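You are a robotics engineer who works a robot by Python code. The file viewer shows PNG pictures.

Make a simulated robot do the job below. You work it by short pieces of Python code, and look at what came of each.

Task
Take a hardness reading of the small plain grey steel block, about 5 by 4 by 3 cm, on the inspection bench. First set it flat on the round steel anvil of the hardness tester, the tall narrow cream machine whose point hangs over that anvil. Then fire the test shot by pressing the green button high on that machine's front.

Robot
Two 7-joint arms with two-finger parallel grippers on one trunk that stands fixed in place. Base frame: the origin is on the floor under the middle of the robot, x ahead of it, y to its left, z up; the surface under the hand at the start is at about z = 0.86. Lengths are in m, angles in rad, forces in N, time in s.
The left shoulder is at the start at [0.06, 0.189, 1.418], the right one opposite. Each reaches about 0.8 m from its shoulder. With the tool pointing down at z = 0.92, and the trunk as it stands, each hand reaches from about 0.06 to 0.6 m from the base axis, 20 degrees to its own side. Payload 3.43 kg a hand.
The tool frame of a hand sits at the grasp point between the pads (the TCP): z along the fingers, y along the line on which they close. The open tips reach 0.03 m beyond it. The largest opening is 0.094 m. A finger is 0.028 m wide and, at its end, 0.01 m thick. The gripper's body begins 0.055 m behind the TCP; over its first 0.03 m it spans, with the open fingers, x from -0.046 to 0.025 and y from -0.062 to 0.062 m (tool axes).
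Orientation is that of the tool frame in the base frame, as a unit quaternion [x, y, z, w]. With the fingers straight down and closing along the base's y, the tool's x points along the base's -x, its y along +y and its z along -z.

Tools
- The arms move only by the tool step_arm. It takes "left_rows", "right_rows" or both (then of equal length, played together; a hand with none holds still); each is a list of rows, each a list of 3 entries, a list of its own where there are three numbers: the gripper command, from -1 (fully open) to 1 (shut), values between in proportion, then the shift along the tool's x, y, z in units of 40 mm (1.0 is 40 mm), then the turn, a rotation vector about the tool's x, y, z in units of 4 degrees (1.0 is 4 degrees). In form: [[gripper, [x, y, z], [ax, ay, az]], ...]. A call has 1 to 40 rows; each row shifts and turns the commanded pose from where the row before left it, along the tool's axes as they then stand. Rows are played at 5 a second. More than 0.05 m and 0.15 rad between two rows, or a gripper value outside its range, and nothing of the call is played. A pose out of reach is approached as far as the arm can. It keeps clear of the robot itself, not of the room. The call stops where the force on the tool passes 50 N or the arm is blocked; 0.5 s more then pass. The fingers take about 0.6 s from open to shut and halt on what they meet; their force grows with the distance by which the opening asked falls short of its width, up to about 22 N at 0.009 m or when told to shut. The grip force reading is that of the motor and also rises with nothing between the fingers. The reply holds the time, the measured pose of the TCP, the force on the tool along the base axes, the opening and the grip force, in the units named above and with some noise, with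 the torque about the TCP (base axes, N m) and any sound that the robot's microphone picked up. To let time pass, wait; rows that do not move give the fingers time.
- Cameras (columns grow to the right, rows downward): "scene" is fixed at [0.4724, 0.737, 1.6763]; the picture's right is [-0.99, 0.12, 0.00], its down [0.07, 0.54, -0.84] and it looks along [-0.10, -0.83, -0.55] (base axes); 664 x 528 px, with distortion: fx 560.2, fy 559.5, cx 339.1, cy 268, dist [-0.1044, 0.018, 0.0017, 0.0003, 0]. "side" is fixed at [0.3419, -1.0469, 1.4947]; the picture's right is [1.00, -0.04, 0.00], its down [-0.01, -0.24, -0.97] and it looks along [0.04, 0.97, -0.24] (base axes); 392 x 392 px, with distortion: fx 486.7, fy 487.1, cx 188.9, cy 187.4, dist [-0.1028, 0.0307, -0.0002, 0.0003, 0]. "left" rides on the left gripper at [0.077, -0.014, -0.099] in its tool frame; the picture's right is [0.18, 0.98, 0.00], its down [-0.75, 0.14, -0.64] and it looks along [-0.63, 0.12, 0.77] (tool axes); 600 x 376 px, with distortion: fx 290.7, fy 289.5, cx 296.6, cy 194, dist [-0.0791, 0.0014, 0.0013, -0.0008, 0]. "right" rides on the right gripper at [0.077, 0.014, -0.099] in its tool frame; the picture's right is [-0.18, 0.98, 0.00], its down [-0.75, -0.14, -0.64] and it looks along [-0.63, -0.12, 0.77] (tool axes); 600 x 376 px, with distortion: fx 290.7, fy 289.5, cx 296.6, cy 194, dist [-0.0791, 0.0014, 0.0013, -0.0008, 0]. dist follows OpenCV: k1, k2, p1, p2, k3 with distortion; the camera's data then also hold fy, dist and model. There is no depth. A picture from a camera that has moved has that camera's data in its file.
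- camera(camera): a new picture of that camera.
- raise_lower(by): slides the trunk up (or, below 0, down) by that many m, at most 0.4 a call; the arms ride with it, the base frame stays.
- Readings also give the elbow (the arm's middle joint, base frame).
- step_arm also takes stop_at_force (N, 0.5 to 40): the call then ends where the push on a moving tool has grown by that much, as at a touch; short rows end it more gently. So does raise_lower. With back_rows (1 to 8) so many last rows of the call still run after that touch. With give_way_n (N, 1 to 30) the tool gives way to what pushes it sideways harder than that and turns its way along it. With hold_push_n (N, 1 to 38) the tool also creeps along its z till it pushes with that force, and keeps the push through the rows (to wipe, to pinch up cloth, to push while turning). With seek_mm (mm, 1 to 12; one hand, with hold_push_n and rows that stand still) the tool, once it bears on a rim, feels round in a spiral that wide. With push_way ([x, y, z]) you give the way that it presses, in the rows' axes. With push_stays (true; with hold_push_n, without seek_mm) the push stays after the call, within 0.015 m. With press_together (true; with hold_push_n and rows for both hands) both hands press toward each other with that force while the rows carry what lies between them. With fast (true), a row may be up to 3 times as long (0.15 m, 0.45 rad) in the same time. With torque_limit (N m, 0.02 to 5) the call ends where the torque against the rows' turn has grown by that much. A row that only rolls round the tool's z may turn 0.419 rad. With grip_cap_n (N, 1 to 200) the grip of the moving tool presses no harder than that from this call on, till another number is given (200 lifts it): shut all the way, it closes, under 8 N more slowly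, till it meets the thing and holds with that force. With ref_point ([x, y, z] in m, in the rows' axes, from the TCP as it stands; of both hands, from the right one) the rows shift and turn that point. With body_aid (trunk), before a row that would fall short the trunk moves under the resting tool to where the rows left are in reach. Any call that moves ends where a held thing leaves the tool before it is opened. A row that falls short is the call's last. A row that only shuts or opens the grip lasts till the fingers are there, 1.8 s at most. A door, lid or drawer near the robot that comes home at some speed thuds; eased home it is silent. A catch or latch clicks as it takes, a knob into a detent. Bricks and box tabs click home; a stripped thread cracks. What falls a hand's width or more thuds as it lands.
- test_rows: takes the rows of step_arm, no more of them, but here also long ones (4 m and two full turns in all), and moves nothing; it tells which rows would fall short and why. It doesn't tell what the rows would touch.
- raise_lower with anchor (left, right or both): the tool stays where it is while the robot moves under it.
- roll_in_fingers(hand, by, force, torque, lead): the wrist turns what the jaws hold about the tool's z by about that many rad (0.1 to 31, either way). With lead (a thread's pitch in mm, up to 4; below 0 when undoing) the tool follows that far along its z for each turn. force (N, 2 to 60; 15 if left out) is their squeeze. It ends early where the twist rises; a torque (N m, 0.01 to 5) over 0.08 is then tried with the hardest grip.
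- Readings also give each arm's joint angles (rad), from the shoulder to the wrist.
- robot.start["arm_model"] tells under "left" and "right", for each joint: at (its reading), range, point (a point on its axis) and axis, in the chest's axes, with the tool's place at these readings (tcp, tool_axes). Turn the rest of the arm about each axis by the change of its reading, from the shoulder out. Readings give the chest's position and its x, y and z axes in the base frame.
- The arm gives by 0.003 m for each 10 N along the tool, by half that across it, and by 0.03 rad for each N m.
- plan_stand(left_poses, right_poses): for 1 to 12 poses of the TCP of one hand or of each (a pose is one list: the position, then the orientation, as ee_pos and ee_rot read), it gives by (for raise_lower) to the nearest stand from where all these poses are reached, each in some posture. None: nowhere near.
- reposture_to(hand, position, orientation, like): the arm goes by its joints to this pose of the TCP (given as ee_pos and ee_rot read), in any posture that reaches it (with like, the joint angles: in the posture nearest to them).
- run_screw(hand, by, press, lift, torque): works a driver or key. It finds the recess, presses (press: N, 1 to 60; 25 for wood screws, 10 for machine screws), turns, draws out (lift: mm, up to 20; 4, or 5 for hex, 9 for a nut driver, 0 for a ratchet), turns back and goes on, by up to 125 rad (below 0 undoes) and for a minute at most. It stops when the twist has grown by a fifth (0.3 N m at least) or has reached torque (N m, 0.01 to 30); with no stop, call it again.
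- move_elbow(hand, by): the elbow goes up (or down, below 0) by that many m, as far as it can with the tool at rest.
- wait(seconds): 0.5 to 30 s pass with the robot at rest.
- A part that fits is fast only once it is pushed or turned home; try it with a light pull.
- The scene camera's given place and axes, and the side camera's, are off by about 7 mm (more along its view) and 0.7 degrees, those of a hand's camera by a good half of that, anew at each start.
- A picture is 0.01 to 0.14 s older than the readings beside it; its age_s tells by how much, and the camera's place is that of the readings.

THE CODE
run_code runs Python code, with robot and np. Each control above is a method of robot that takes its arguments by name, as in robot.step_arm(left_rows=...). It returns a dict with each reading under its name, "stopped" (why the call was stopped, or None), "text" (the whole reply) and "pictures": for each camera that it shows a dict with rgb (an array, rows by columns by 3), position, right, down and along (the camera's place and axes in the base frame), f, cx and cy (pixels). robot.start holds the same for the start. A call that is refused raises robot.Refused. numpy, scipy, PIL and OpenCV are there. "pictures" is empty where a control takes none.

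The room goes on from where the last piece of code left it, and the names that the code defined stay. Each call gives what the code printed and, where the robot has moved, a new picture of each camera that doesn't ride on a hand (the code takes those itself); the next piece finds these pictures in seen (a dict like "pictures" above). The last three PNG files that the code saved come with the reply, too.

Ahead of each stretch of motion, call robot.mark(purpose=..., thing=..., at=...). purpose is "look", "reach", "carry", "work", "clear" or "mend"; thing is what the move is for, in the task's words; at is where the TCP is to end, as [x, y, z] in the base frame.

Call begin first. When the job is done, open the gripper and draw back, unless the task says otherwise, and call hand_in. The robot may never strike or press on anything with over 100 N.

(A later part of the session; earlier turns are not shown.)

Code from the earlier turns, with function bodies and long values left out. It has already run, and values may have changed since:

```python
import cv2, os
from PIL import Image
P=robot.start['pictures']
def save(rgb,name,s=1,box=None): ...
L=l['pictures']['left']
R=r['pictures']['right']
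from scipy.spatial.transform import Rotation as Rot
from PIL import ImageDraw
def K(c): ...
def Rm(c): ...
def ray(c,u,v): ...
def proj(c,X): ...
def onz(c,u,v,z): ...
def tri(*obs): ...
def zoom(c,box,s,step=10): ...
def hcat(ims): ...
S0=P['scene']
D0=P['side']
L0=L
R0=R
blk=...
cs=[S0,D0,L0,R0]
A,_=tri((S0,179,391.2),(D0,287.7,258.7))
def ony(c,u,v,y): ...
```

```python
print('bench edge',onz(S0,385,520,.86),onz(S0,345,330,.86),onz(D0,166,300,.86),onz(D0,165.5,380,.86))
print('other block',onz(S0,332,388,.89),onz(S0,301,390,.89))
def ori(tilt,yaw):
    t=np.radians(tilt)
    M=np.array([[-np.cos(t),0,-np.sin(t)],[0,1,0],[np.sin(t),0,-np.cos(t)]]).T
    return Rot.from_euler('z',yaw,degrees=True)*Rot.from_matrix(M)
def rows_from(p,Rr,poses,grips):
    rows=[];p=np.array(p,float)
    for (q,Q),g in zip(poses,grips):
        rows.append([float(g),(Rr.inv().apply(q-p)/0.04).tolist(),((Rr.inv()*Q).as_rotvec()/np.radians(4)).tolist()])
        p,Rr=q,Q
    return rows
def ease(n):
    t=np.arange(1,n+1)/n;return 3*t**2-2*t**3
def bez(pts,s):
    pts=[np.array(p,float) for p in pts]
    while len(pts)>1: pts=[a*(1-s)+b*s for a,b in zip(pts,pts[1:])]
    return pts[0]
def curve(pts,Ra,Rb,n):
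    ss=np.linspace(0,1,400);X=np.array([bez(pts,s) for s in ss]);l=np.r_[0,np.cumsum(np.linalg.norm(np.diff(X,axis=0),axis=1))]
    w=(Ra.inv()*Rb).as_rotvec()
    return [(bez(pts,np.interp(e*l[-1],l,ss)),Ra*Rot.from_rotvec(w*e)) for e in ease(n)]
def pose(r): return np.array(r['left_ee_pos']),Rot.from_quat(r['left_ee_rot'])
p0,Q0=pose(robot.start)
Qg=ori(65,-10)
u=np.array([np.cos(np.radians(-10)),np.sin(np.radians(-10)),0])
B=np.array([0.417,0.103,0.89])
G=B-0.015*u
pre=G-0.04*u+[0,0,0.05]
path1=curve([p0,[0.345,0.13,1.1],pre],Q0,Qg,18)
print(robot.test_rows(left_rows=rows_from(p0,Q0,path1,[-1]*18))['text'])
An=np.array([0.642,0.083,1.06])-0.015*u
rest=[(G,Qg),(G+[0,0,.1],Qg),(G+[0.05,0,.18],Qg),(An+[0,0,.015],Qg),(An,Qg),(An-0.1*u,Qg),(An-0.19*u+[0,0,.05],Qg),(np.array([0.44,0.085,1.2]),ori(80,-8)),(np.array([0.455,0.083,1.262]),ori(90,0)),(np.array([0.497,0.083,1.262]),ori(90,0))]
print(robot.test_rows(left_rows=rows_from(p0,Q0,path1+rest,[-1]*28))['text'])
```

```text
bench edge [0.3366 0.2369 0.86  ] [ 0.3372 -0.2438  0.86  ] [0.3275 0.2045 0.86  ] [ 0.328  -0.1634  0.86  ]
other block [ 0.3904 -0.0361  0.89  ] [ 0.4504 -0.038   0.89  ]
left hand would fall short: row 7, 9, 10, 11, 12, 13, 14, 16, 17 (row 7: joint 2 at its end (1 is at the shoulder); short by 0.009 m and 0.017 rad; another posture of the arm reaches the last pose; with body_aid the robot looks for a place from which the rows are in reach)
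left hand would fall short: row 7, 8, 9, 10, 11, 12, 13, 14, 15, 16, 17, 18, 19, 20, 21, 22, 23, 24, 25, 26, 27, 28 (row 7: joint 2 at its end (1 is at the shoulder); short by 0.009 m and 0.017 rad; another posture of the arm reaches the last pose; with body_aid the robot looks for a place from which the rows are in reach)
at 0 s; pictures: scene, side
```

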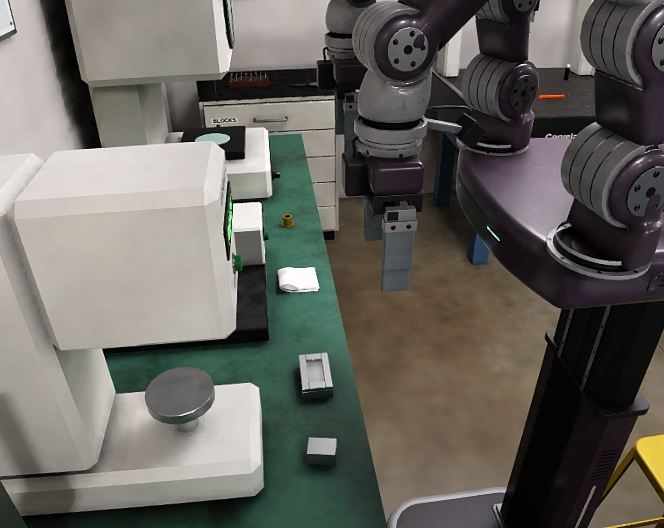

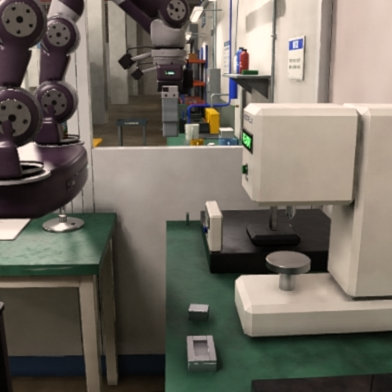

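```python
from scipy.optimize import least_squares
AM=robot.start['arm_model']
CH=np.array(robot.start['chest position'])
def fk(q,side='left',dz=0):
    m=AM[side];Rr=np.eye(3);t=np.zeros(3);pts=[]
    for i in range(7):
        a=np.array(m['axis'][i]);a/=np.linalg.norm(a);p=np.array(m['point'][i])
        pts.append(Rr@p+t)
        Ri=Rot.from_rotvec(a*(q[i]-m['at'][i])).as_matrix()
        t=Rr@(p-Ri@p)+t;Rr=Rr@Ri
    o=CH+[0,0,dz]
    return Rr@np.array(m['tcp'])+t+o,Rr@np.array(m['tool_axes']).T,np.array(pts)+o
def ik(p,Q,q0,side='left',dz=0):
    lo,hi=np.array(AM[side]['range']).T
    def f(q):
        x,M,_=fk(q,side,dz);return np.r_[(x-p)*10,(Q.inv()*Rot.from_matrix(M)).as_rotvec()*2,0.02*(q-q0)]
    s=least_squares(f,np.clip(q0,lo+1e-4,hi-1e-4),bounds=(lo,hi));return s.x,np.linalg.norm(s.fun[:6])
q=np.array(AM['left']['at'])
np.set_printoptions(precision=3,suppress=True,linewidth=160)
for i,(p,Q) in enumerate(path1+rest):
    q,e=ik(p,Q,q);pts=fk(q)[2];print(i+1,p,q,round(e,3),'elb',pts[3],'wr',pts[5])
for t in (50,55,60,65):
    Q=ori(t,-10)
    print(t,robot.plan_stand(left_poses=[list(G)+list(Q.as_quat()),list(An)+list(Q.as_quat())])['text'])
```

```text
1 [0.348 0.225 1.366] [ 0.129  0.118 -0.028  2.242  0.003  0.803 -0.134] 0.0 elb [0.128 0.197 1.732] wr [0.346 0.225 1.571]
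2 [0.348 0.221 1.356] [ 0.12   0.113 -0.009  2.274  0.012  0.728 -0.137] 0.0 elb [0.129 0.196 1.732] wr [0.34  0.222 1.561]
3 [0.348 0.215 1.339] [ 0.106  0.109  0.025  2.321  0.029  0.607 -0.143] 0.0 elb [0.134 0.196 1.73 ] wr [0.331 0.217 1.543]
4 [0.347 0.208 1.317] [ 0.087  0.112  0.074  2.376  0.061  0.442 -0.162] 0.0 elb [0.142 0.195 1.727] wr [0.319 0.211 1.52 ]
5 [0.347 0.199 1.291] [ 0.062  0.126  0.151  2.423  0.15   0.235 -0.235] 0.0 elb [0.158 0.194 1.721] wr [0.304 0.203 1.491]
6 [0.348 0.189 1.261] [ 0.031 -0.103  0.648  2.219  0.425  0.097 -0.49 ] 0.002 elb [0.157 0.191 1.696] wr [0.289 0.195 1.457]
7 [0.348 0.179 1.228] [-0.005  0.06   0.616  2.314 -0.177 -0.23   0.131] 0.001 elb [0.197 0.188 1.68 ] wr [0.272 0.187 1.418]
8 [0.348 0.168 1.193] [-0.046  0.138  0.771  2.263 -0.072 -0.502  0.05 ] 0.0 elb [0.229 0.181 1.647] wr [0.256 0.179 1.376]
9 [0.349 0.158 1.158] [-0.092  0.249  0.928  2.165 -0.029 -0.765  0.037] 0.0 elb [0.259 0.17  1.603] wr [0.24  0.172 1.331]
10 [0.35  0.148 1.122] [-0.141  0.389  1.066  2.021  0.004 -0.995  0.043] 0.0 elb [0.281 0.157 1.551] wr [0.226 0.165 1.284]
11 [0.352 0.139 1.087] [-0.19   0.552  1.169  1.849  0.035 -1.18   0.055] 0.0 elb [0.292 0.144 1.497] wr [0.213 0.159 1.237]
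12 [0.354 0.132 1.054] [-0.237  0.729  1.23   1.665  0.067 -1.32   0.068] 0.0 elb [0.294 0.132 1.446] wr [0.203 0.154 1.19 ]
13 [0.355 0.125 1.023] [-0.278  0.908  1.25   1.486  0.098 -1.42   0.079] 0.0 elb [0.29  0.123 1.401] wr [0.194 0.151 1.147]
14 [0.358 0.12  0.996] [-0.31   1.078  1.241  1.325  0.124 -1.489  0.085] 0.0 elb [0.283 0.117 1.362] wr [0.188 0.148 1.108]
15 [0.36  0.117 0.973] [-0.332  1.227  1.212  1.19   0.143 -1.532  0.086] 0.0 elb [0.275 0.115 1.33 ] wr [0.184 0.146 1.075]
16 [0.361 0.114 0.955] [-0.346  1.345  1.179  1.087  0.155 -1.557  0.083] 0.0 elb [0.267 0.114 1.306] wr [0.182 0.145 1.049]
17 [0.362 0.113 0.944] [-0.353  1.422  1.152  1.02   0.161 -1.57   0.079] 0.0 elb [0.262 0.115 1.291] wr [0.18  0.145 1.032]
18 [0.363 0.113 0.94 ] [-0.355  1.449  1.141  0.997  0.163 -1.573  0.078] 0.0 elb [0.26  0.115 1.286] wr [0.18  0.145 1.027]
19 [0.402 0.106 0.89 ] [-0.312  1.687  0.937  0.795  0.125 -1.409  0.038] 0.0 elb [0.258 0.125 1.246] wr [0.219 0.138 0.977]
20 [0.402 0.106 0.99 ] [-0.311  1.222  1.115  1.207  0.123 -1.533  0.054] 0.0 elb [0.29  0.115 1.339] wr [0.219 0.138 1.077]
21 [0.452 0.106 1.07 ] [-0.239  0.892  1.078  1.457  0.059 -1.418  0.019] 0.0 elb [0.311 0.128 1.426] wr [0.269 0.138 1.157]
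22 [0.627 0.086 1.075] [-0.183  1.129  0.691  1.073  0.009 -0.885 -0.002] 0.0 elb [0.345 0.136 1.415] wr [0.444 0.118 1.162]
23 [0.627 0.086 1.06 ] [-0.183  1.187  0.676  1.031  0.009 -0.887 -0.002] 0.0 elb [0.346 0.136 1.4  ] wr [0.444 0.118 1.147]
24 [0.529 0.103 1.06 ] [-0.185  1.008  0.905  1.295  0.01  -1.199  0.001] 0.0 elb [0.329 0.138 1.419] wr [0.346 0.135 1.147]
25 [0.44  0.119 1.11 ] [-0.19   0.74   1.081  1.644  0.014 -1.457  0.005] 0.0 elb [0.309 0.141 1.464] wr [0.257 0.151 1.197]
26 [0.44  0.085 1.2  ] [-0.399  0.551  1.121  1.759  0.257 -1.675  0.074] 0.0 elb [0.28  0.096 1.505] wr [0.24  0.113 1.236]
27 [0.455 0.083 1.262] [-0.51   0.446  1.087  1.782  0.516 -1.721  0.086] 0.0 elb [0.261 0.077 1.535] wr [0.25  0.083 1.262]
28 [0.497 0.083 1.262] [-0.429  0.496  1.016  1.693  0.43  -1.628  0.027] 0.0 elb [0.276 0.09  1.534] wr [0.292 0.083 1.262]
50 by: 0.0
55 by: 0.0
60 by: 0.0
65 by: 0.0
at 0 s; pictures: scene, side
```

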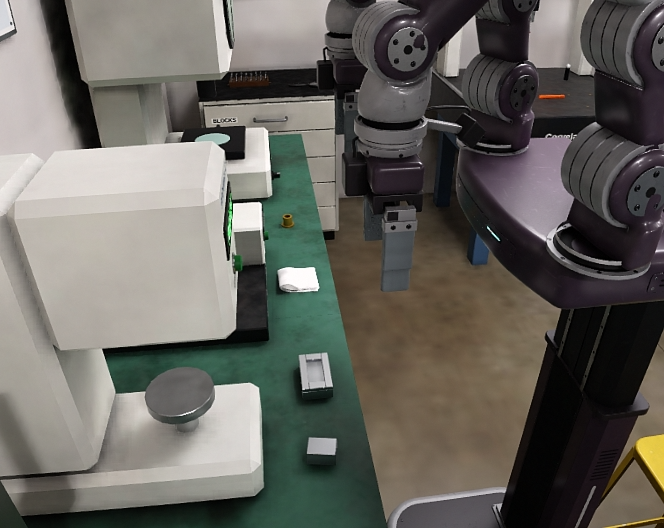

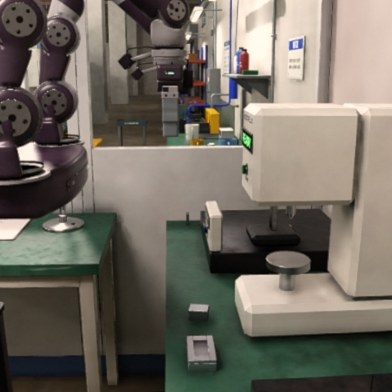

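```python
SH=np.array([0.0615,0.188])
def reach_path(pre,tilt,cx,n=20,pw=1.0):
    base=curve([p0,[cx,0.17,1.17],pre],Q0,Q0,n);out=[]
    az0=np.degrees(np.arctan2(p0[1]-SH[1],p0[0]-SH[0]))
    for (p,_),e in zip(base,ease(n)):
        az=np.degrees(np.arctan2(p[1]-SH[1],p[0]-SH[0]))
        b=np.clip((e-0.45)/0.55,0,1);b=3*b*b-2*b**3
        out.append((p,ori(tilt*e**pw,az*(1-b)-10*b)*Rot.from_euler('z',az0*(1-e),degrees=True)))
    return out
for tilt in (60,65):
  for cx in (0.42,0.47):
    Qg=ori(tilt,-10);pre=G-0.015*u+[0,0,0.05]
    path1=reach_path(pre,tilt,cx)
    rest=[(G,Qg),(G+[0,0,.1],Qg),(G+[0.05,0,.18],Qg),(An+[0,0,.015],Qg),(An,Qg),(An-0.1*u,Qg),(An-0.17*u+[0,0,.05],Qg),(np.array([0.455,0.09,1.2]),ori(70,-10)),(np.array([0.46,0.088,1.262]),ori(80,-10)),(np.array([0.497,0.088,1.262]),ori(80,-10))]
    print(tilt,cx,robot.test_rows(left_rows=rows_from(p0,Q0,path1+rest,[-1]*30))['text'])
```

```text
60 0.42 every row is in reach
60 0.47 every row is in reach
65 0.42 every row is in reach
65 0.47 every row is in reach
at 0 s; pictures: scene, side
```

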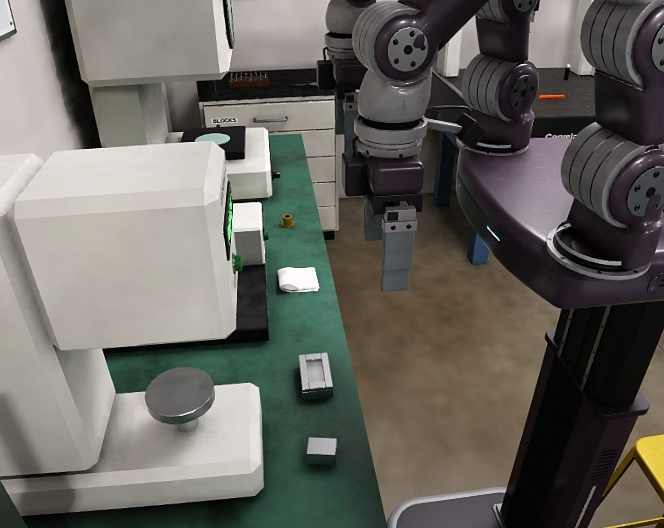

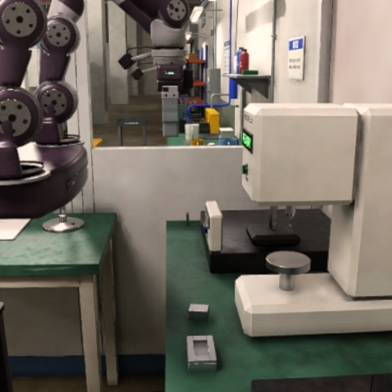

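```python
TILT=62;Qg=ori(TILT,-10);pre=G-0.015*u+[0,0,0.05]
path1=reach_path(pre,TILT,0.45)
rows=rows_from(p0,Q0,path1,[-1]*20)
t=robot.test_rows(left_rows=rows)['text'];print(t)
assert 'every row' in t
robot.mark(purpose='reach',thing='small plain grey steel block',at=G.tolist())
r=robot.step_arm(left_rows=rows);print(r['text'],pre,Qg.as_quat())
L1=robot.camera(camera='left')['pictures']['left'];r1=r
save(L1['rgb'],'a.png',2)
```

```text
every row is in reach
time_s: 4.9
left_ee_pos: [0.3871, 0.1067, 0.9395]
left_ee_rot: [0.074, 0.855, -0.046, 0.512]
left_contact_force: [0.3, 0.0, -0.7]
left_ft_torque: [0.0, 0.02, -0.02]
left_finger_gap: 0.0941
left_gripper_force: 0.1
left_joint angles: [-0.326, 1.489, 0.867, 1.25, 0.133, -1.541, 0.07]
left_elbow: [0.2937, 0.1101, 1.2922]
right_ee_pos: [0.3442, -0.0685, 1.3969]
right_ee_rot: [-0.001, 1.0, 0.0, 0.0]
right_contact_force: [0.3, -0.1, -0.1]
right_ft_torque: [-0.05, 0.0, 0.0]
right_finger_gap: 0.094
right_gripper_force: 0.1
right_joint angles: [-0.407, 0.162, -0.11, 2.142, 0.0, 0.949, 0.407]
right_elbow: [0.1237, -0.1606, 1.7293]
left joints allow a turn about the tool's z of: [2.967, -2.793]
trunk travel left (down, up): [-0.99, 0.0]
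chest position: [0.0031, -0.0004, 1.4192]
chest axes: [[1.0, 0.0, -0.0012], [0.0, 1.0, 0.0], [0.0012, 0.0, 1.0]] [0.387 0.108 0.94 ] [ 0.075  0.854 -0.045  0.513]
at 5 s; pictures: scene, side, a.png
```

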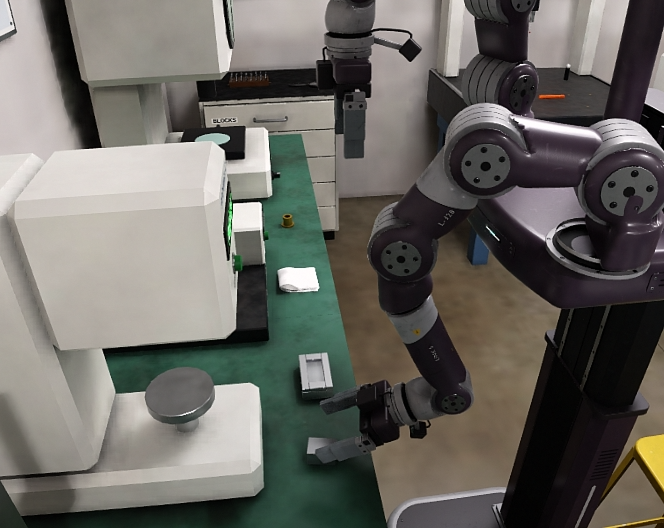

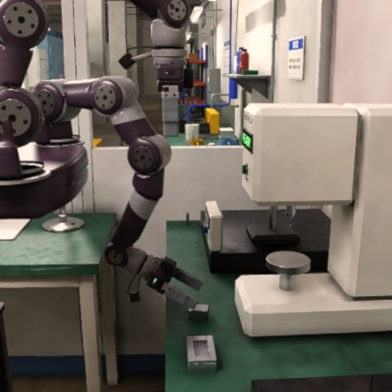

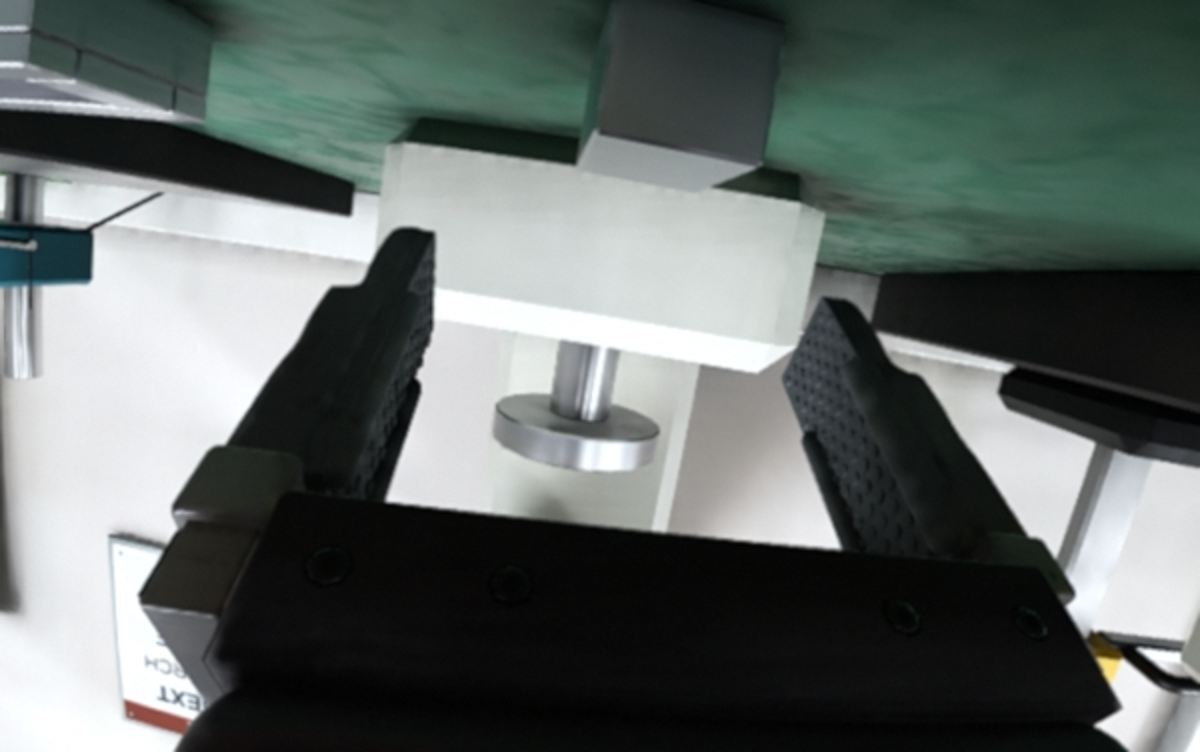

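```python
S1=seen['scene'];D1=seen['side']
def gam(c,g=0.6):
    c=dict(c);c['rgb']=(255*(np.asarray(c['rgb'])/255.)**g).astype(np.uint8);return c
def over(c,box,s,pts,step=10,g=.6):
    im=zoom(gam(c,g),box,s,step);d=ImageDraw.Draw(im)
    for uv in proj(c,np.array(pts)):
        x=(uv[0]-box[0]+.5)*s;y=(uv[1]-box[1]+.5)*s;d.ellipse([x-3,y-3,x+3,y+3],outline=(0,255,255))
    return im
def tips(r):
    p,Q=pose(r);g=r['left_finger_gap']/2
    return [p+Q.apply([x,s*y,.03]) for x in(-.014,.014) for s in(-1,1) for y in (g,g+.01)]
bc=[tri(*[(c,*p) for c,p in zip(cs,v)])[0] for v in blk.values()]
over(L1,(180,0,460,250),5,tips(r1)+bc).save('a.png')
over(S1,(295,370,405,480),10,tips(r1)+bc).save('b.png')
over(D1,(120,245,220,335),11,tips(r1)+bc).save('c.png')
```

```text
at 5 s; pictures: a.png, b.png, c.png
```

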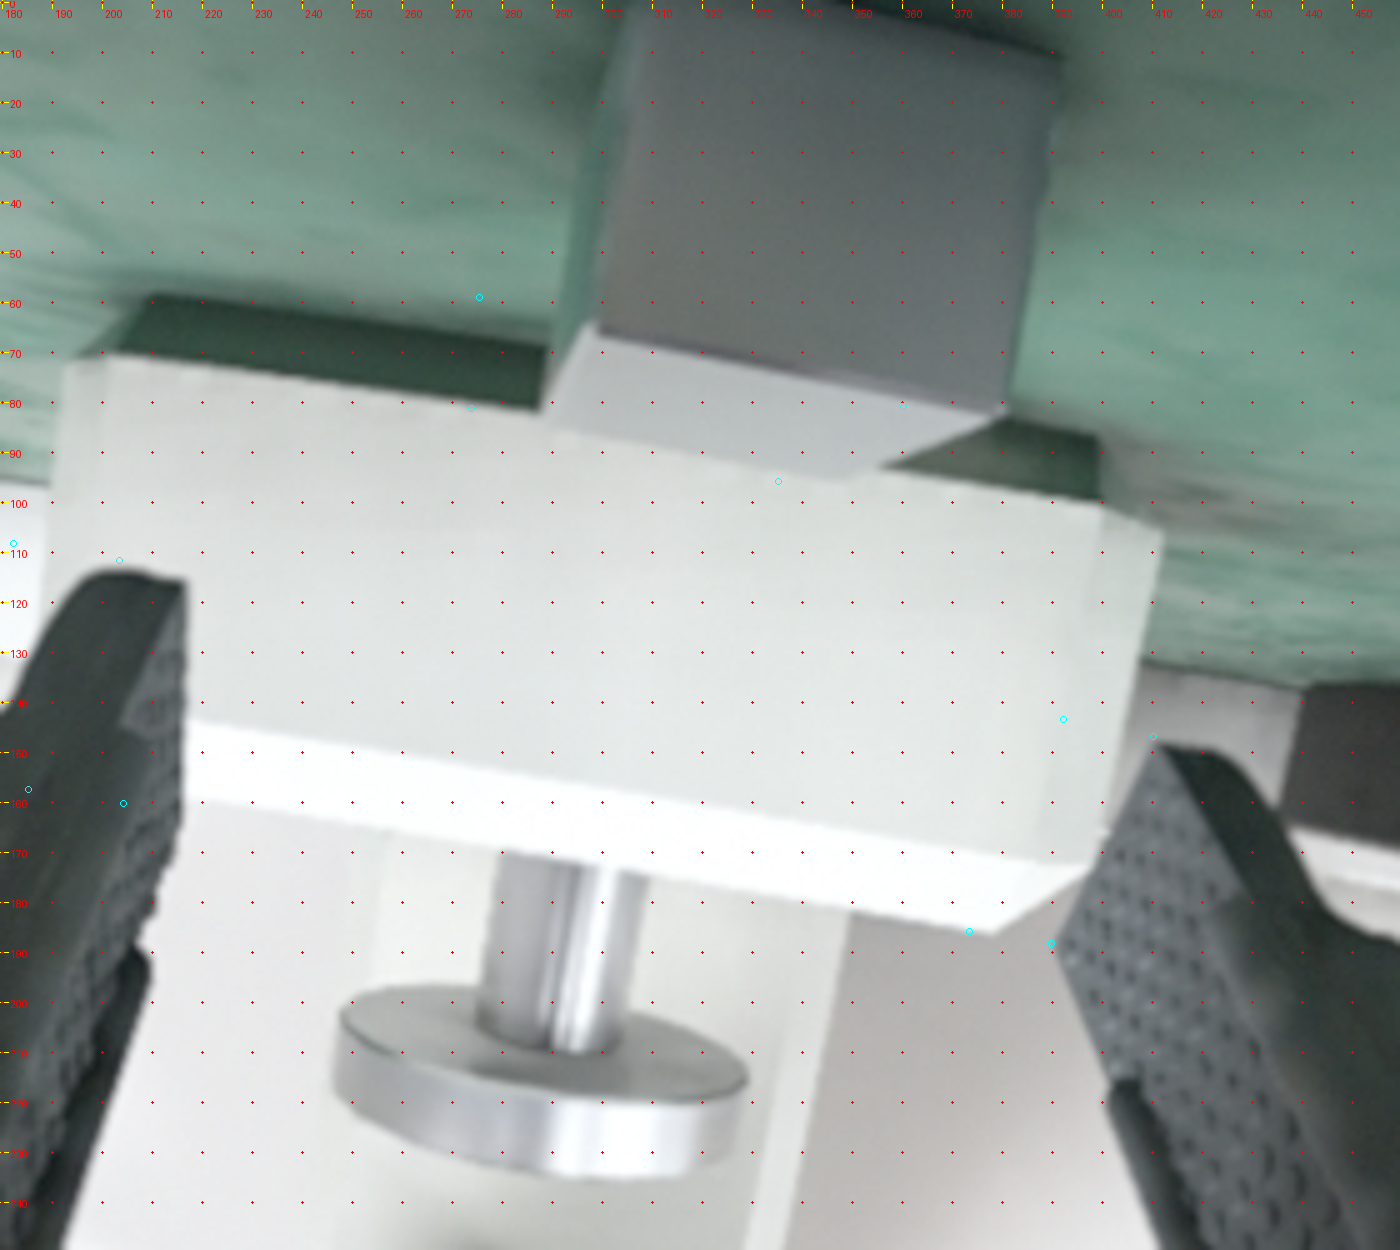

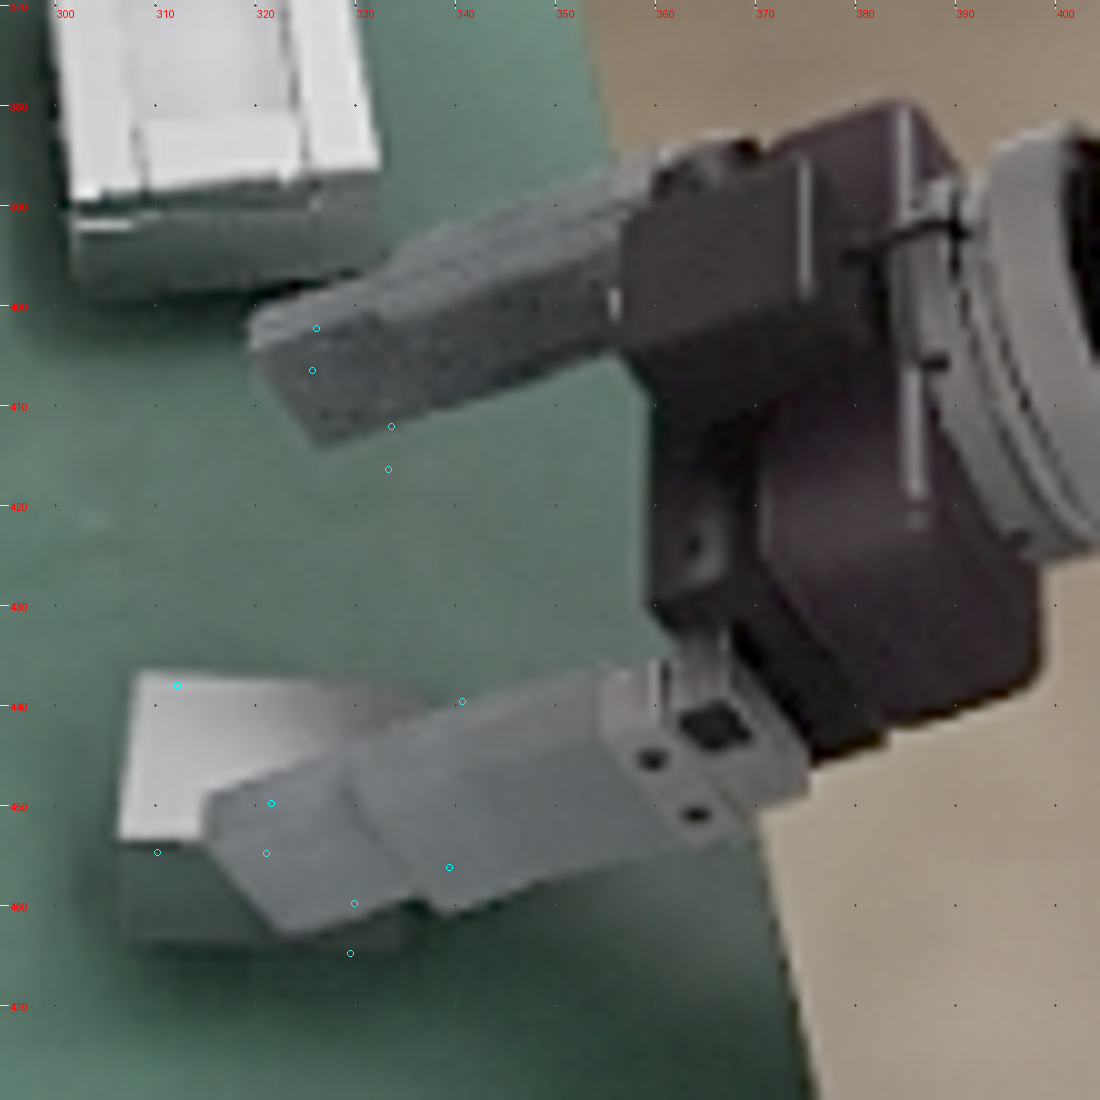

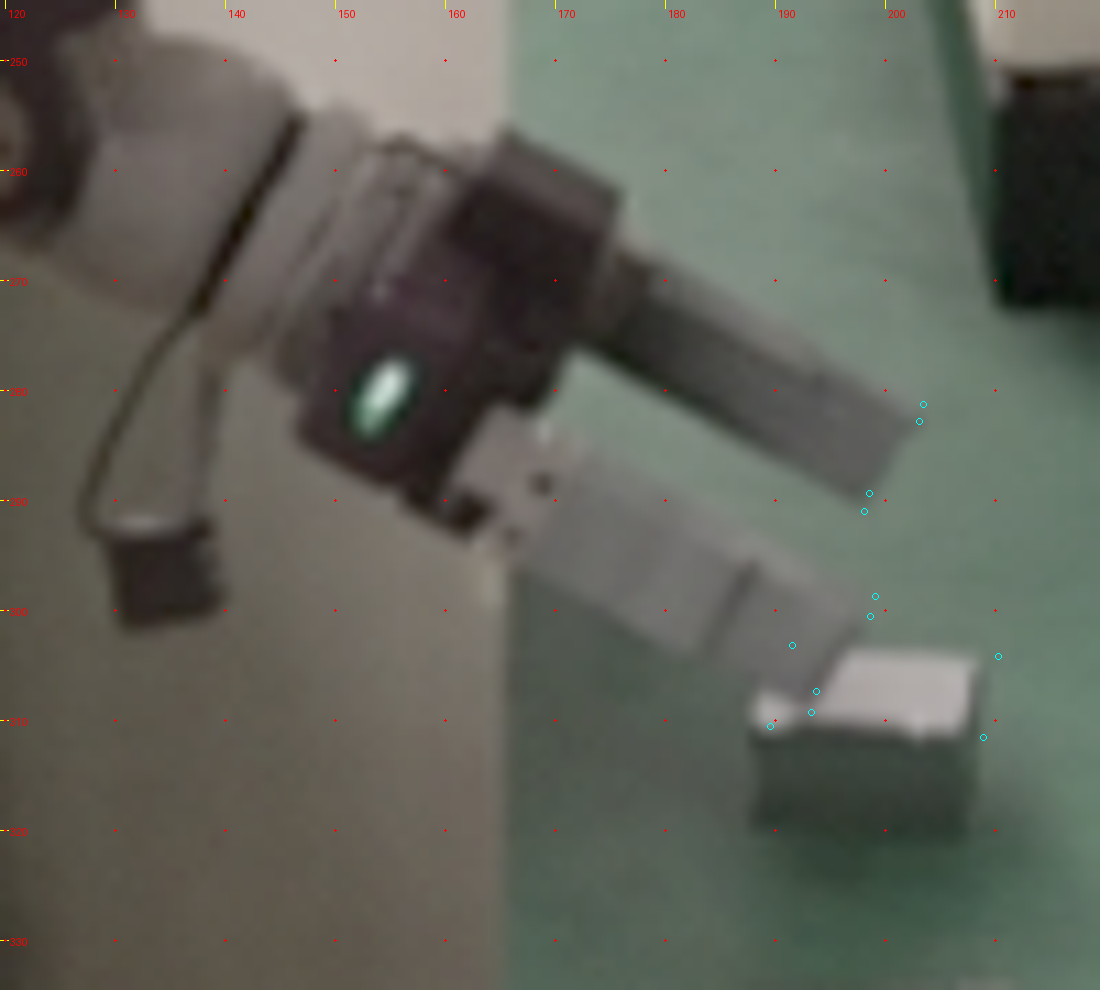

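```python
np.set_printoptions(precision=4,suppress=True,linewidth=160)
def adj(c,d):
    c=dict(c);M=Rm(c);c['position']=np.array(c['position'])+M.T@d[:3]
    M=Rot.from_rotvec(d[3:]).as_matrix()@M;c['right'],c['down'],c['along']=M;return c
cams={'S0':(S0,0),'D0':(D0,1),'L0':(L0,2),'R0':(R0,3),'L1':(L1,2)}
def tip(r,x,s,o=0):
    p,Q=pose(r);return p+Q.apply([x*.014,s*(r['left_finger_gap']/2+o),.03])
r0=robot.start
fid=[('L1',tip(r1,1,-1),216.8,115.8,1.5),('L1',tip(r1,-1,-1),216.3,164,2),('L1',tip(r1,1,1),410.5,148,1.5),('L1',tip(r1,-1,1),390.7,189,1.5),
('S0',tip(r1,-1,-1),319.3,404.4,.6),('S0',tip(r1,1,-1),326.7,414.4,.6),('S0',tip(r1,-1,1),314.8,448.5,.7),('S0',tip(r1,1,1,.009),322.8,463.3,.8),
('D0',tip(r1,-1,1),202.8,282.8,.6),('D0',tip(r1,1,1),197.8,290.8,.6),('D0',tip(r1,1,-1,.009),192.8,309.2,.8),
('S0',tip(r0,-1,1,.009),380.7,290.5,1.5),('S0',tip(r0,1,1,.009),407.5,289.3,1.5),('S0',tip(r0,-1,-1),364,240,1),
('D0',tip(r0,1,-1,.009),162.3,136,1.2),('D0',tip(r0,-1,-1,.009),177.5,136,1.2)]
fid=fid[:-2]
bobs=[(n,k,*p) for k,v in blk.items() for n,p in zip(['S0','D0','L0','R0'],v)]
bobs+=[('L1','--',298.3,64.5),('L1','-+',381.5,82),('L1','+-',287.3,84),('L1','++',349,96.3),('L1','-+b',392.5,11.5),('S0','++b',306.7,463.5),('S0','-+b',335,464.7),('D0','--b',187.7,320),('D0','+-b',207,320.7)]
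pts={'btn':[('S0',241,262),('D0',242,169)],'btnb':[('S0',233.5,262),('D0',246.5,169)],
'h1':[('S0',224,150),('D0',254,114.5)],'h2':[('S0',218.5,198),('D0',243.3,109.3)],'h3':[('S0',235.5,328),('D0',241.5,184)],
'b1':[('S0',260.5,463),('D0',234.5,280),('L0',251.5,111),('R0',426,94),('L1',387.5,171.5)],
'b2':[('S0',263.5,487),('L0',255.5,98.5),('R0',415.5,83.7),('L1',400,100)],
'b3':[('S0',258.5,387),('L0',162.5,97),('R0',341,108)],
'b4':[('L0',173.5,86),('R0',338,96.5),('L1',200.5,70)]}
circ=[('S0',0,[(144.5,396),(150,381.5),(160,373.5),(170,368.8),(185,366.3),(200,369.3),(210,378),(213.5,386),(208,399.5),(200,406.8),(190,412.5),(172,416),(160,414.3),(150,408)]),
('D0',0,[(265,258),(272,252),(285,250),(300,252),(310.3,259.5),(302,266),(290,267.3),(275,265.3)]),
('L1',1,[(247.5,202),(253,197.3),(265,196),(310,203),(323,208.5),(329.3,215),(320,219.3),(305,219.7),(280,216.8),(260,211)]),
('L1',0,[(250,221.5),(260,227),(280,233),(300,235.3),(315,234),(323,231.5)]),
('L0',0,[(225.5,185),(222,195),(213,201.7)]),('R0',0,[(367.5,178),(371,189),(384,195)])]
names=list(pts)
def corner(b,k):
    sx=1 if k[0]=='+' else -1;sy=1 if k[1]=='+' else -1
    return np.array([b[0],b[1],b[2]-(b[6] if len(k)>2 else 0)])+Rot.from_euler('z',b[3]).apply([sx*b[4]/2,sy*b[5]/2,0])
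th=np.linspace(0,2*np.pi,181)
def cdist(uv,p):
    a=uv[:-1];d=uv[1:]-a;t=np.clip(((p-a)*d).sum(1)/(d*d).sum(1),0,1);e=p-a-d*t[:,None];i=np.argmin((e*e).sum(1))
    return np.linalg.norm(e[i])*np.sign(d[i,0]*e[i,1]-d[i,1]*e[i,0])
def res(x):
    D=x[:24].reshape(4,6);b=x[24:31];a=x[31:36];X=x[36:].reshape(-1,3)
    C={n:adj(c,D[i]) for n,(c,i) in cams.items()};o=[]
    for i,k in enumerate([1,1,.6,.6]):o+=list(D[i]/(k*np.array([.005,.005,.008,.008,.008,.008])))
    for n,Y,u_,v_,s in fid:o+=list((proj(C[n],Y)[0]-[u_,v_])/s)
    for n,k,u_,v_ in bobs:o+=list((proj(C[n],corner(b,k))[0]-[u_,v_])/(1.3 if n=='L1' else .5))
    for nm,Y in zip(names,X):
        for n,u_,v_ in pts[nm]:o+=list((proj(C[n],Y)[0]-[u_,v_])/.9)
    for n,low,ps in circ:
        uv=proj(C[n],np.c_[a[0]+a[3]*np.cos(th),a[1]+a[3]*np.sin(th),np.full(181,a[2]-low*a[4])])
        o+=[cdist(uv,np.array(p))/.9 for p in ps]
    return np.array(o)
x0=np.r_[np.zeros(24),.417,.103,.889,-.175,.05,.038,.03,.642,.083,1.03,.057,.018,np.ravel([tri(*[(cams[n][0],a,b) for n,a,b in pts[k]])[0] for k in names])]
s=least_squares(res,x0,loss='soft_l1',x_scale=.01);x=s.x
sd=np.sqrt(np.diag(np.linalg.inv(s.jac.T@s.jac)))
print(x[:24].reshape(4,6));print('block',x[24:31],np.degrees(x[27]),sd[24:31]);print('anvil',x[31:36],sd[31:36])
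for k,Y,e in zip(names,x[36:].reshape(-1,3),sd[36:].reshape(-1,3)):print(k,Y,e)
print(np.round(s.fun,1))
```

```text
[[ 0.0088  0.0027  0.0018  0.0008 -0.0042 -0.0053]
 [ 0.0005  0.0006  0.0106  0.0014 -0.0023 -0.0065]
 [-0.0085 -0.0027  0.0032  0.0003 -0.0042 -0.0038]
 [ 0.0003 -0.0013 -0.003  -0.0029  0.0002 -0.0017]]
block [ 0.4138  0.1035  0.8889 -0.1836  0.0499  0.0363  0.0283] -10.517741433409721 [0.0006 0.0006 0.0005 0.0082 0.0005 0.0005 0.0006]
anvil [0.6367 0.0792 1.0277 0.0543 0.0186] [0.001  0.0009 0.0008 0.0004 0.0007]
btn [0.515  0.0765 1.2579] [0.0014 0.0037 0.0022]
btnb [0.5254 0.0752 1.2579] [0.0014 0.0037 0.0022]
h1 [ 0.527  -0.0003  1.3926] [0.0016 0.0062 0.0025]
h2 [0.5267 0.1478 1.3913] [0.0015 0.0058 0.0029]
h3 [0.5264 0.1523 1.2033] [0.0014 0.0031 0.0023]
b1 [0.5161 0.1653 0.9337] [0.0011 0.0011 0.001 ]
b2 [0.5162 0.1639 0.8733] [0.0013 0.0009 0.0009]
b3 [ 0.5166 -0.0063  0.9344] [0.0014 0.0016 0.0026]
b4 [ 0.5158 -0.0058  0.8742] [0.0017 0.0011 0.0009]
[ 1.8  0.5  0.2  0.1 -0.5 -0.7  0.1  0.1  1.3  0.2 -0.3 -0.8 -2.8 -0.9  0.7  0.1 -0.9 -0.8  0.1 -0.4 -0.6 -0.6  0.  -0.4  0.7 -0.4  0.3  0.4 -0.7 -0.4 -1.4
  0.6 -0.3  0.8  0.2  0.6  0.1 -0.4  0.2 -0.8 -0.5 -0.3 -0.4  0.1  0.  -0.1  0.2  0.4  0.2 -0.2  0.4  0.4  0.2 -0.2  0.3 -1.8  0.1  0.7  0.7  0.2  0.5 -0.1
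 -0.6  0.3 -0.6  0.3 -0.3  0.4 -0.8 -0.5  0.1  0.5  0.2 -1.  -0.7 -0.5 -0.4 -0.2  0.6 -1.   0.2 -0.1  1.3 -1.  -2.2 -0.3  0.1 -0.2 -0.2 -0.1 -0.2 -0.4  1.8
  0.4 -0.4  0.1  0.3  0.4  0.2 -0.5  0.1  0.6 -0.1 -0.  -0.2  0.1 -0.1 -0.  -0.2  0.1 -0.1 -0.  -0.1  0.  -0.  -0.  -0.1  0.  -0.1 -0.  -0.1  0.   0.   1.5
  0.2  0.2  1.4 -0.4 -0.2  0.  -0.8  0.4  0.1 -0.5 -0.2  0.2 -0.1  0.3  0.3 -0.1  0.  -0.1  0.2  0.  -0.1  0.  -0.3 -0.4 -0.3  0.2  0.3  0.  -0.1  0.5  0.2
  0.3  0.1 -0.5 -1.1  0.4  0.1  0.   0.4  0.3  0.2 -0.5  1.2  0.5  0.8  0.9  0.3 -0.3 -0.   0.5  0.  -0.3 -0.1  0.4  0.8  0.3  0.1  0.3 -0.   0.1  0.2 -0.
 -0.4 -0.3  0.5  0.8  0.5 -0.1  0.1 -0.3  0.1 -0.6]
at 5 s; pictures: none, as the robot has not moved
```

```python
DC=x[:24].reshape(4,6).copy();BL=x[24:31].copy();AN=x[31:36].copy();BT=x[36:39].copy()
Qg=ori(TILT,-10.4);u=Rot.from_euler('z',-10.4,degrees=True).apply([1,0,0])
G=np.array([BL[0],BL[1],0.891])-0.011*u
p,Q=pose(r1)
path=curve([p,G+[0,0,0.02]-0.004*u,G],Q,Qg,6)
robot.mark(purpose='reach',thing='small plain grey steel block',at=G.tolist())
r=robot.step_arm(left_rows=rows_from(p,Q,path,[-.85,-.7,-.55,-.4,-.4,-.4]));print(r['text'][:330],G)
if r['stopped'] is None and np.linalg.norm(r['left_contact_force'])<4 and np.linalg.norm(pose(r)[0]-G)<0.004:
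    r=robot.step_arm(left_rows=[[1,[0,0,0],[0,0,0]]]);print(r['text'][:330])
r2=r;L2=robot.camera(camera='left')['pictures']['left'];save(gam(L2)['rgb'],'a.png',2)
```

```text
time_s: 6.6
left_ee_pos: [0.4017, 0.1054, 0.8919]
left_ee_rot: [0.079, 0.852, -0.045, 0.515]
left_contact_force: [0.2, 0.3, -1.1]
left_ft_torque: [0.01, -0.04, 0.02]
left_finger_gap: 0.0654
left_gripper_force: 0.1
left_joint angles: [-0.298, 1.698, 0.756, 1.042, 0.106, -1.44, 0.035]
left_elbow: [0.2814, 0.118, 1.2526]
right_ee_p [0.4029 0.1055 0.891 ]
time_s: 7.5
left_ee_pos: [0.4017, 0.1055, 0.8919]
left_ee_rot: [0.079, 0.853, -0.045, 0.514]
left_contact_force: [-0.6, 0.3, 0.7]
left_mean force: [0.05, -0.19, -0.2]
left_ft_torque: [-0.02, -0.02, -0.05]
left_finger_gap: 0.0401
left_gripper_force: 22.3
left_joint angles: [-0.298, 1.696, 0.756, 1.044, 0.108, -1.438, 0.037]
left_
at 8 s; pictures: scene, side, a.png
```

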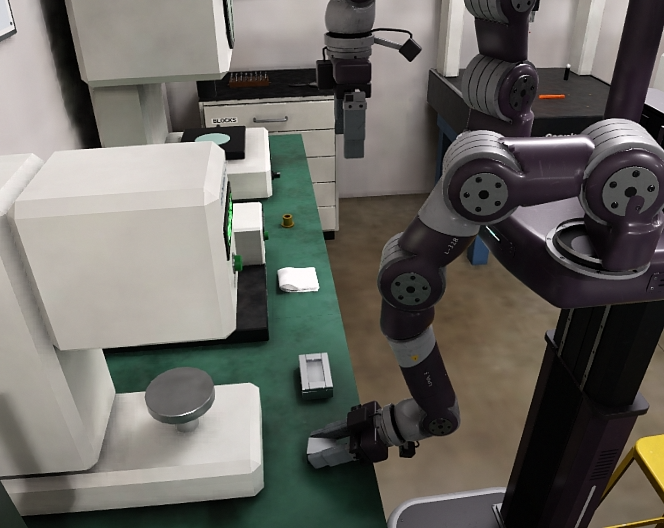

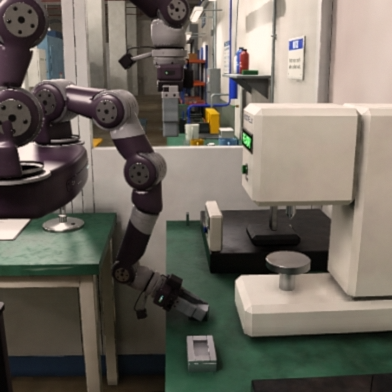

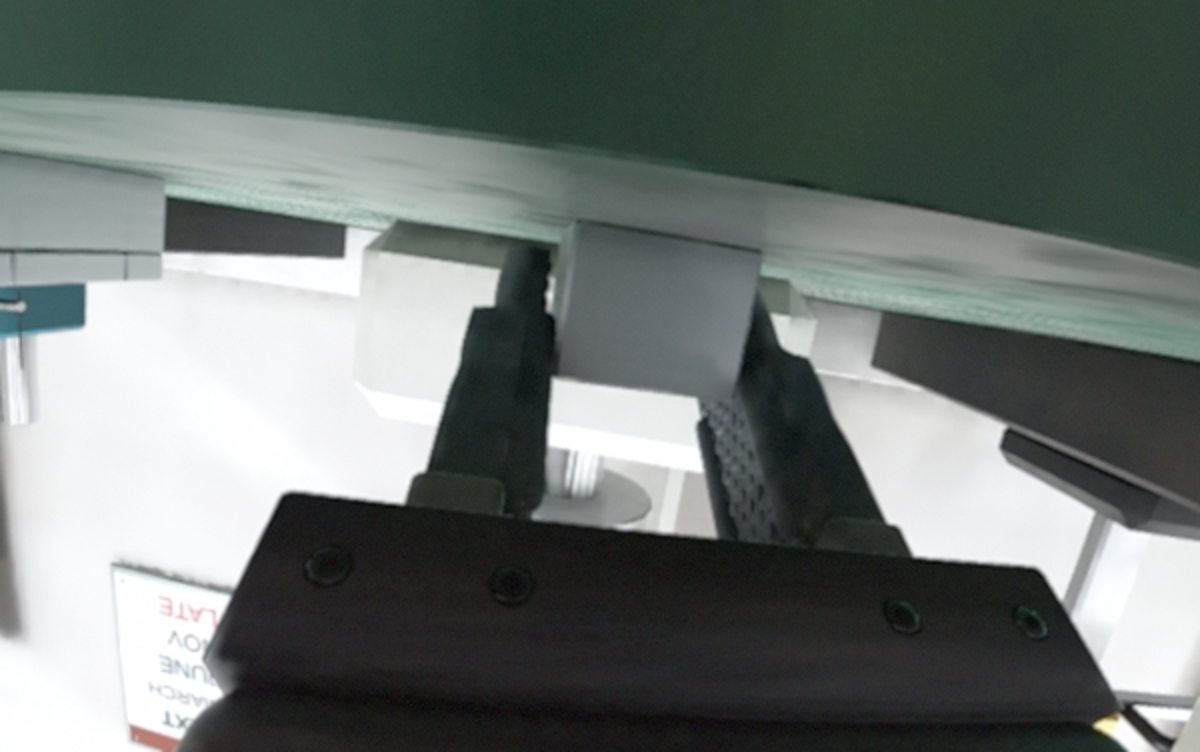

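```python
S2=seen['scene'];D2=seen['side']
cn=[corner(BL,k+b) for k in blk for b in('','b')]
over(adj(L2,DC[2]),(200,90,440,280),6,tips(r2)+cn,g=.5).save('a.png')
hcat([over(adj(S2,DC[0]),(295,410,365,480),10,tips(r2)+cn),over(adj(D2,DC[1]),(165,285,220,335),13,tips(r2)+cn)]).save('b.png')
```

```text
at 8 s; pictures: a.png, b.png
```

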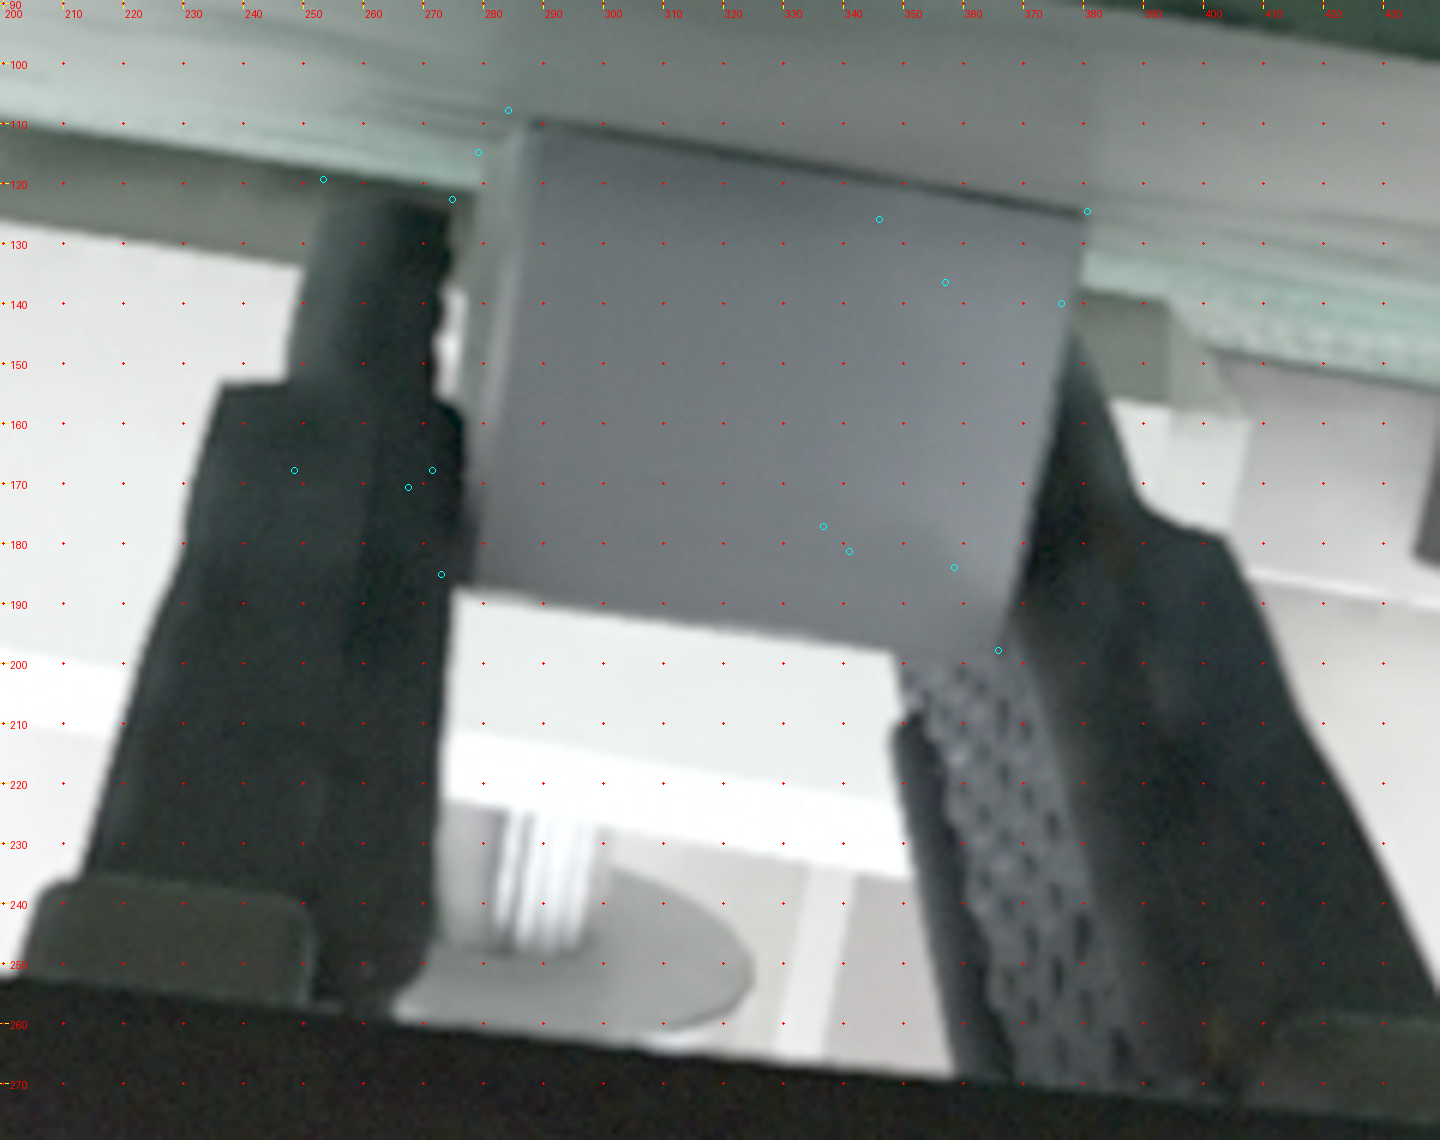

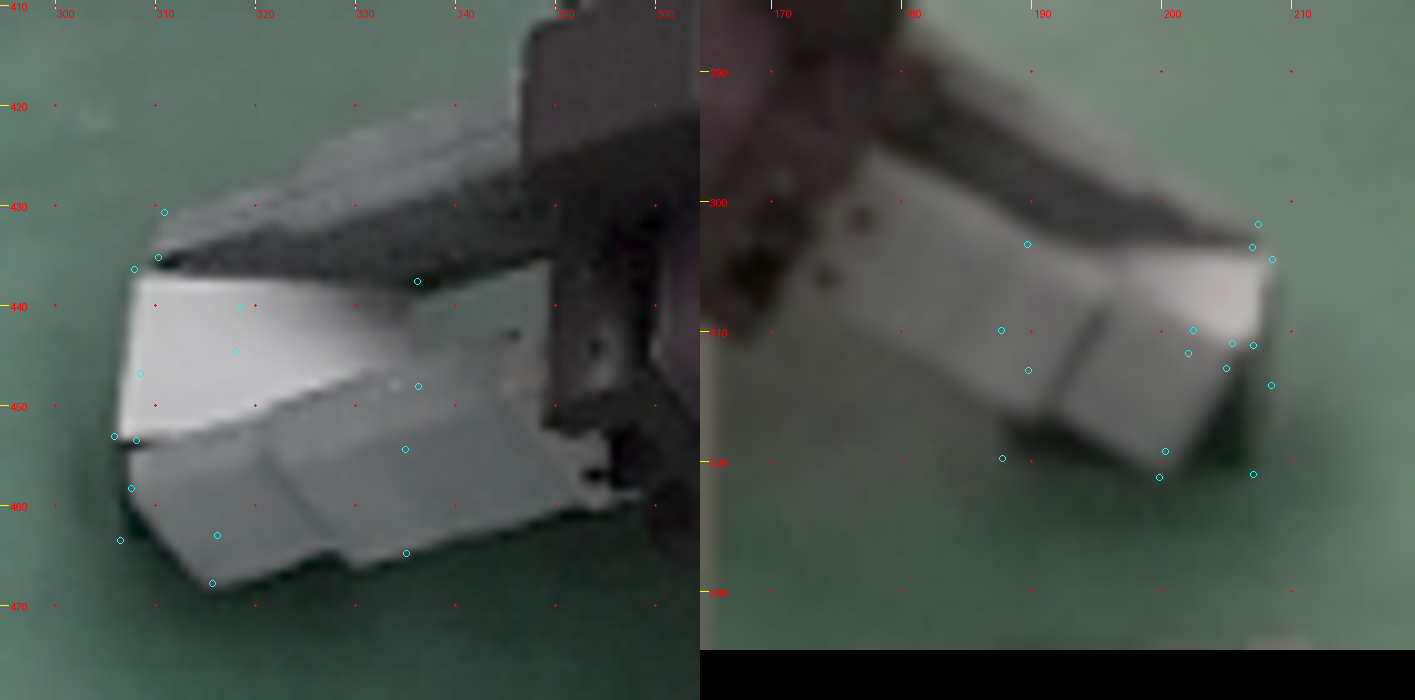

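```python
pg,Qh=pose(r2)
off=np.array([BL[0],BL[1],BL[2]-BL[6]])-pg   # TCP -> middle of the block's underside
PL=AN[:3]-off;print('off',off,'place',PL)
robot.mark(purpose='carry',thing='small plain grey steel block',at=PL.tolist())
path=curve([pg,pg+[0.002,0,0.035]],Qh,Qh,4)
r=robot.step_arm(left_rows=rows_from(pg,Qh,path,[1]*4));print(r['text'][:330])
r3=r;L3=robot.camera(camera='left')['pictures']['left']
hcat([zoom(gam(L2),(230,90,410,230),4),zoom(gam(L3),(230,90,410,230),4)]).save('a.png')
```

```text
off [ 0.0121 -0.002  -0.0313] place [0.6246 0.0812 1.0591]
time_s: 8.6
left_ee_pos: [0.4043, 0.1066, 0.9259]
left_ee_rot: [0.078, 0.853, -0.045, 0.514]
left_contact_force: [-0.5, 0.0, -4.3]
left_ft_torque: [-0.01, 0.04, -0.01]
left_finger_gap: 0.0401
left_gripper_force: 22.1
left_joint angles: [-0.295, 1.536, 0.827, 1.18, 0.105, -1.482, 0.04]
left_elbow: [0.2966, 0.1137, 1.2863]
right_e
at 9 s; pictures: scene, side, a.png
```

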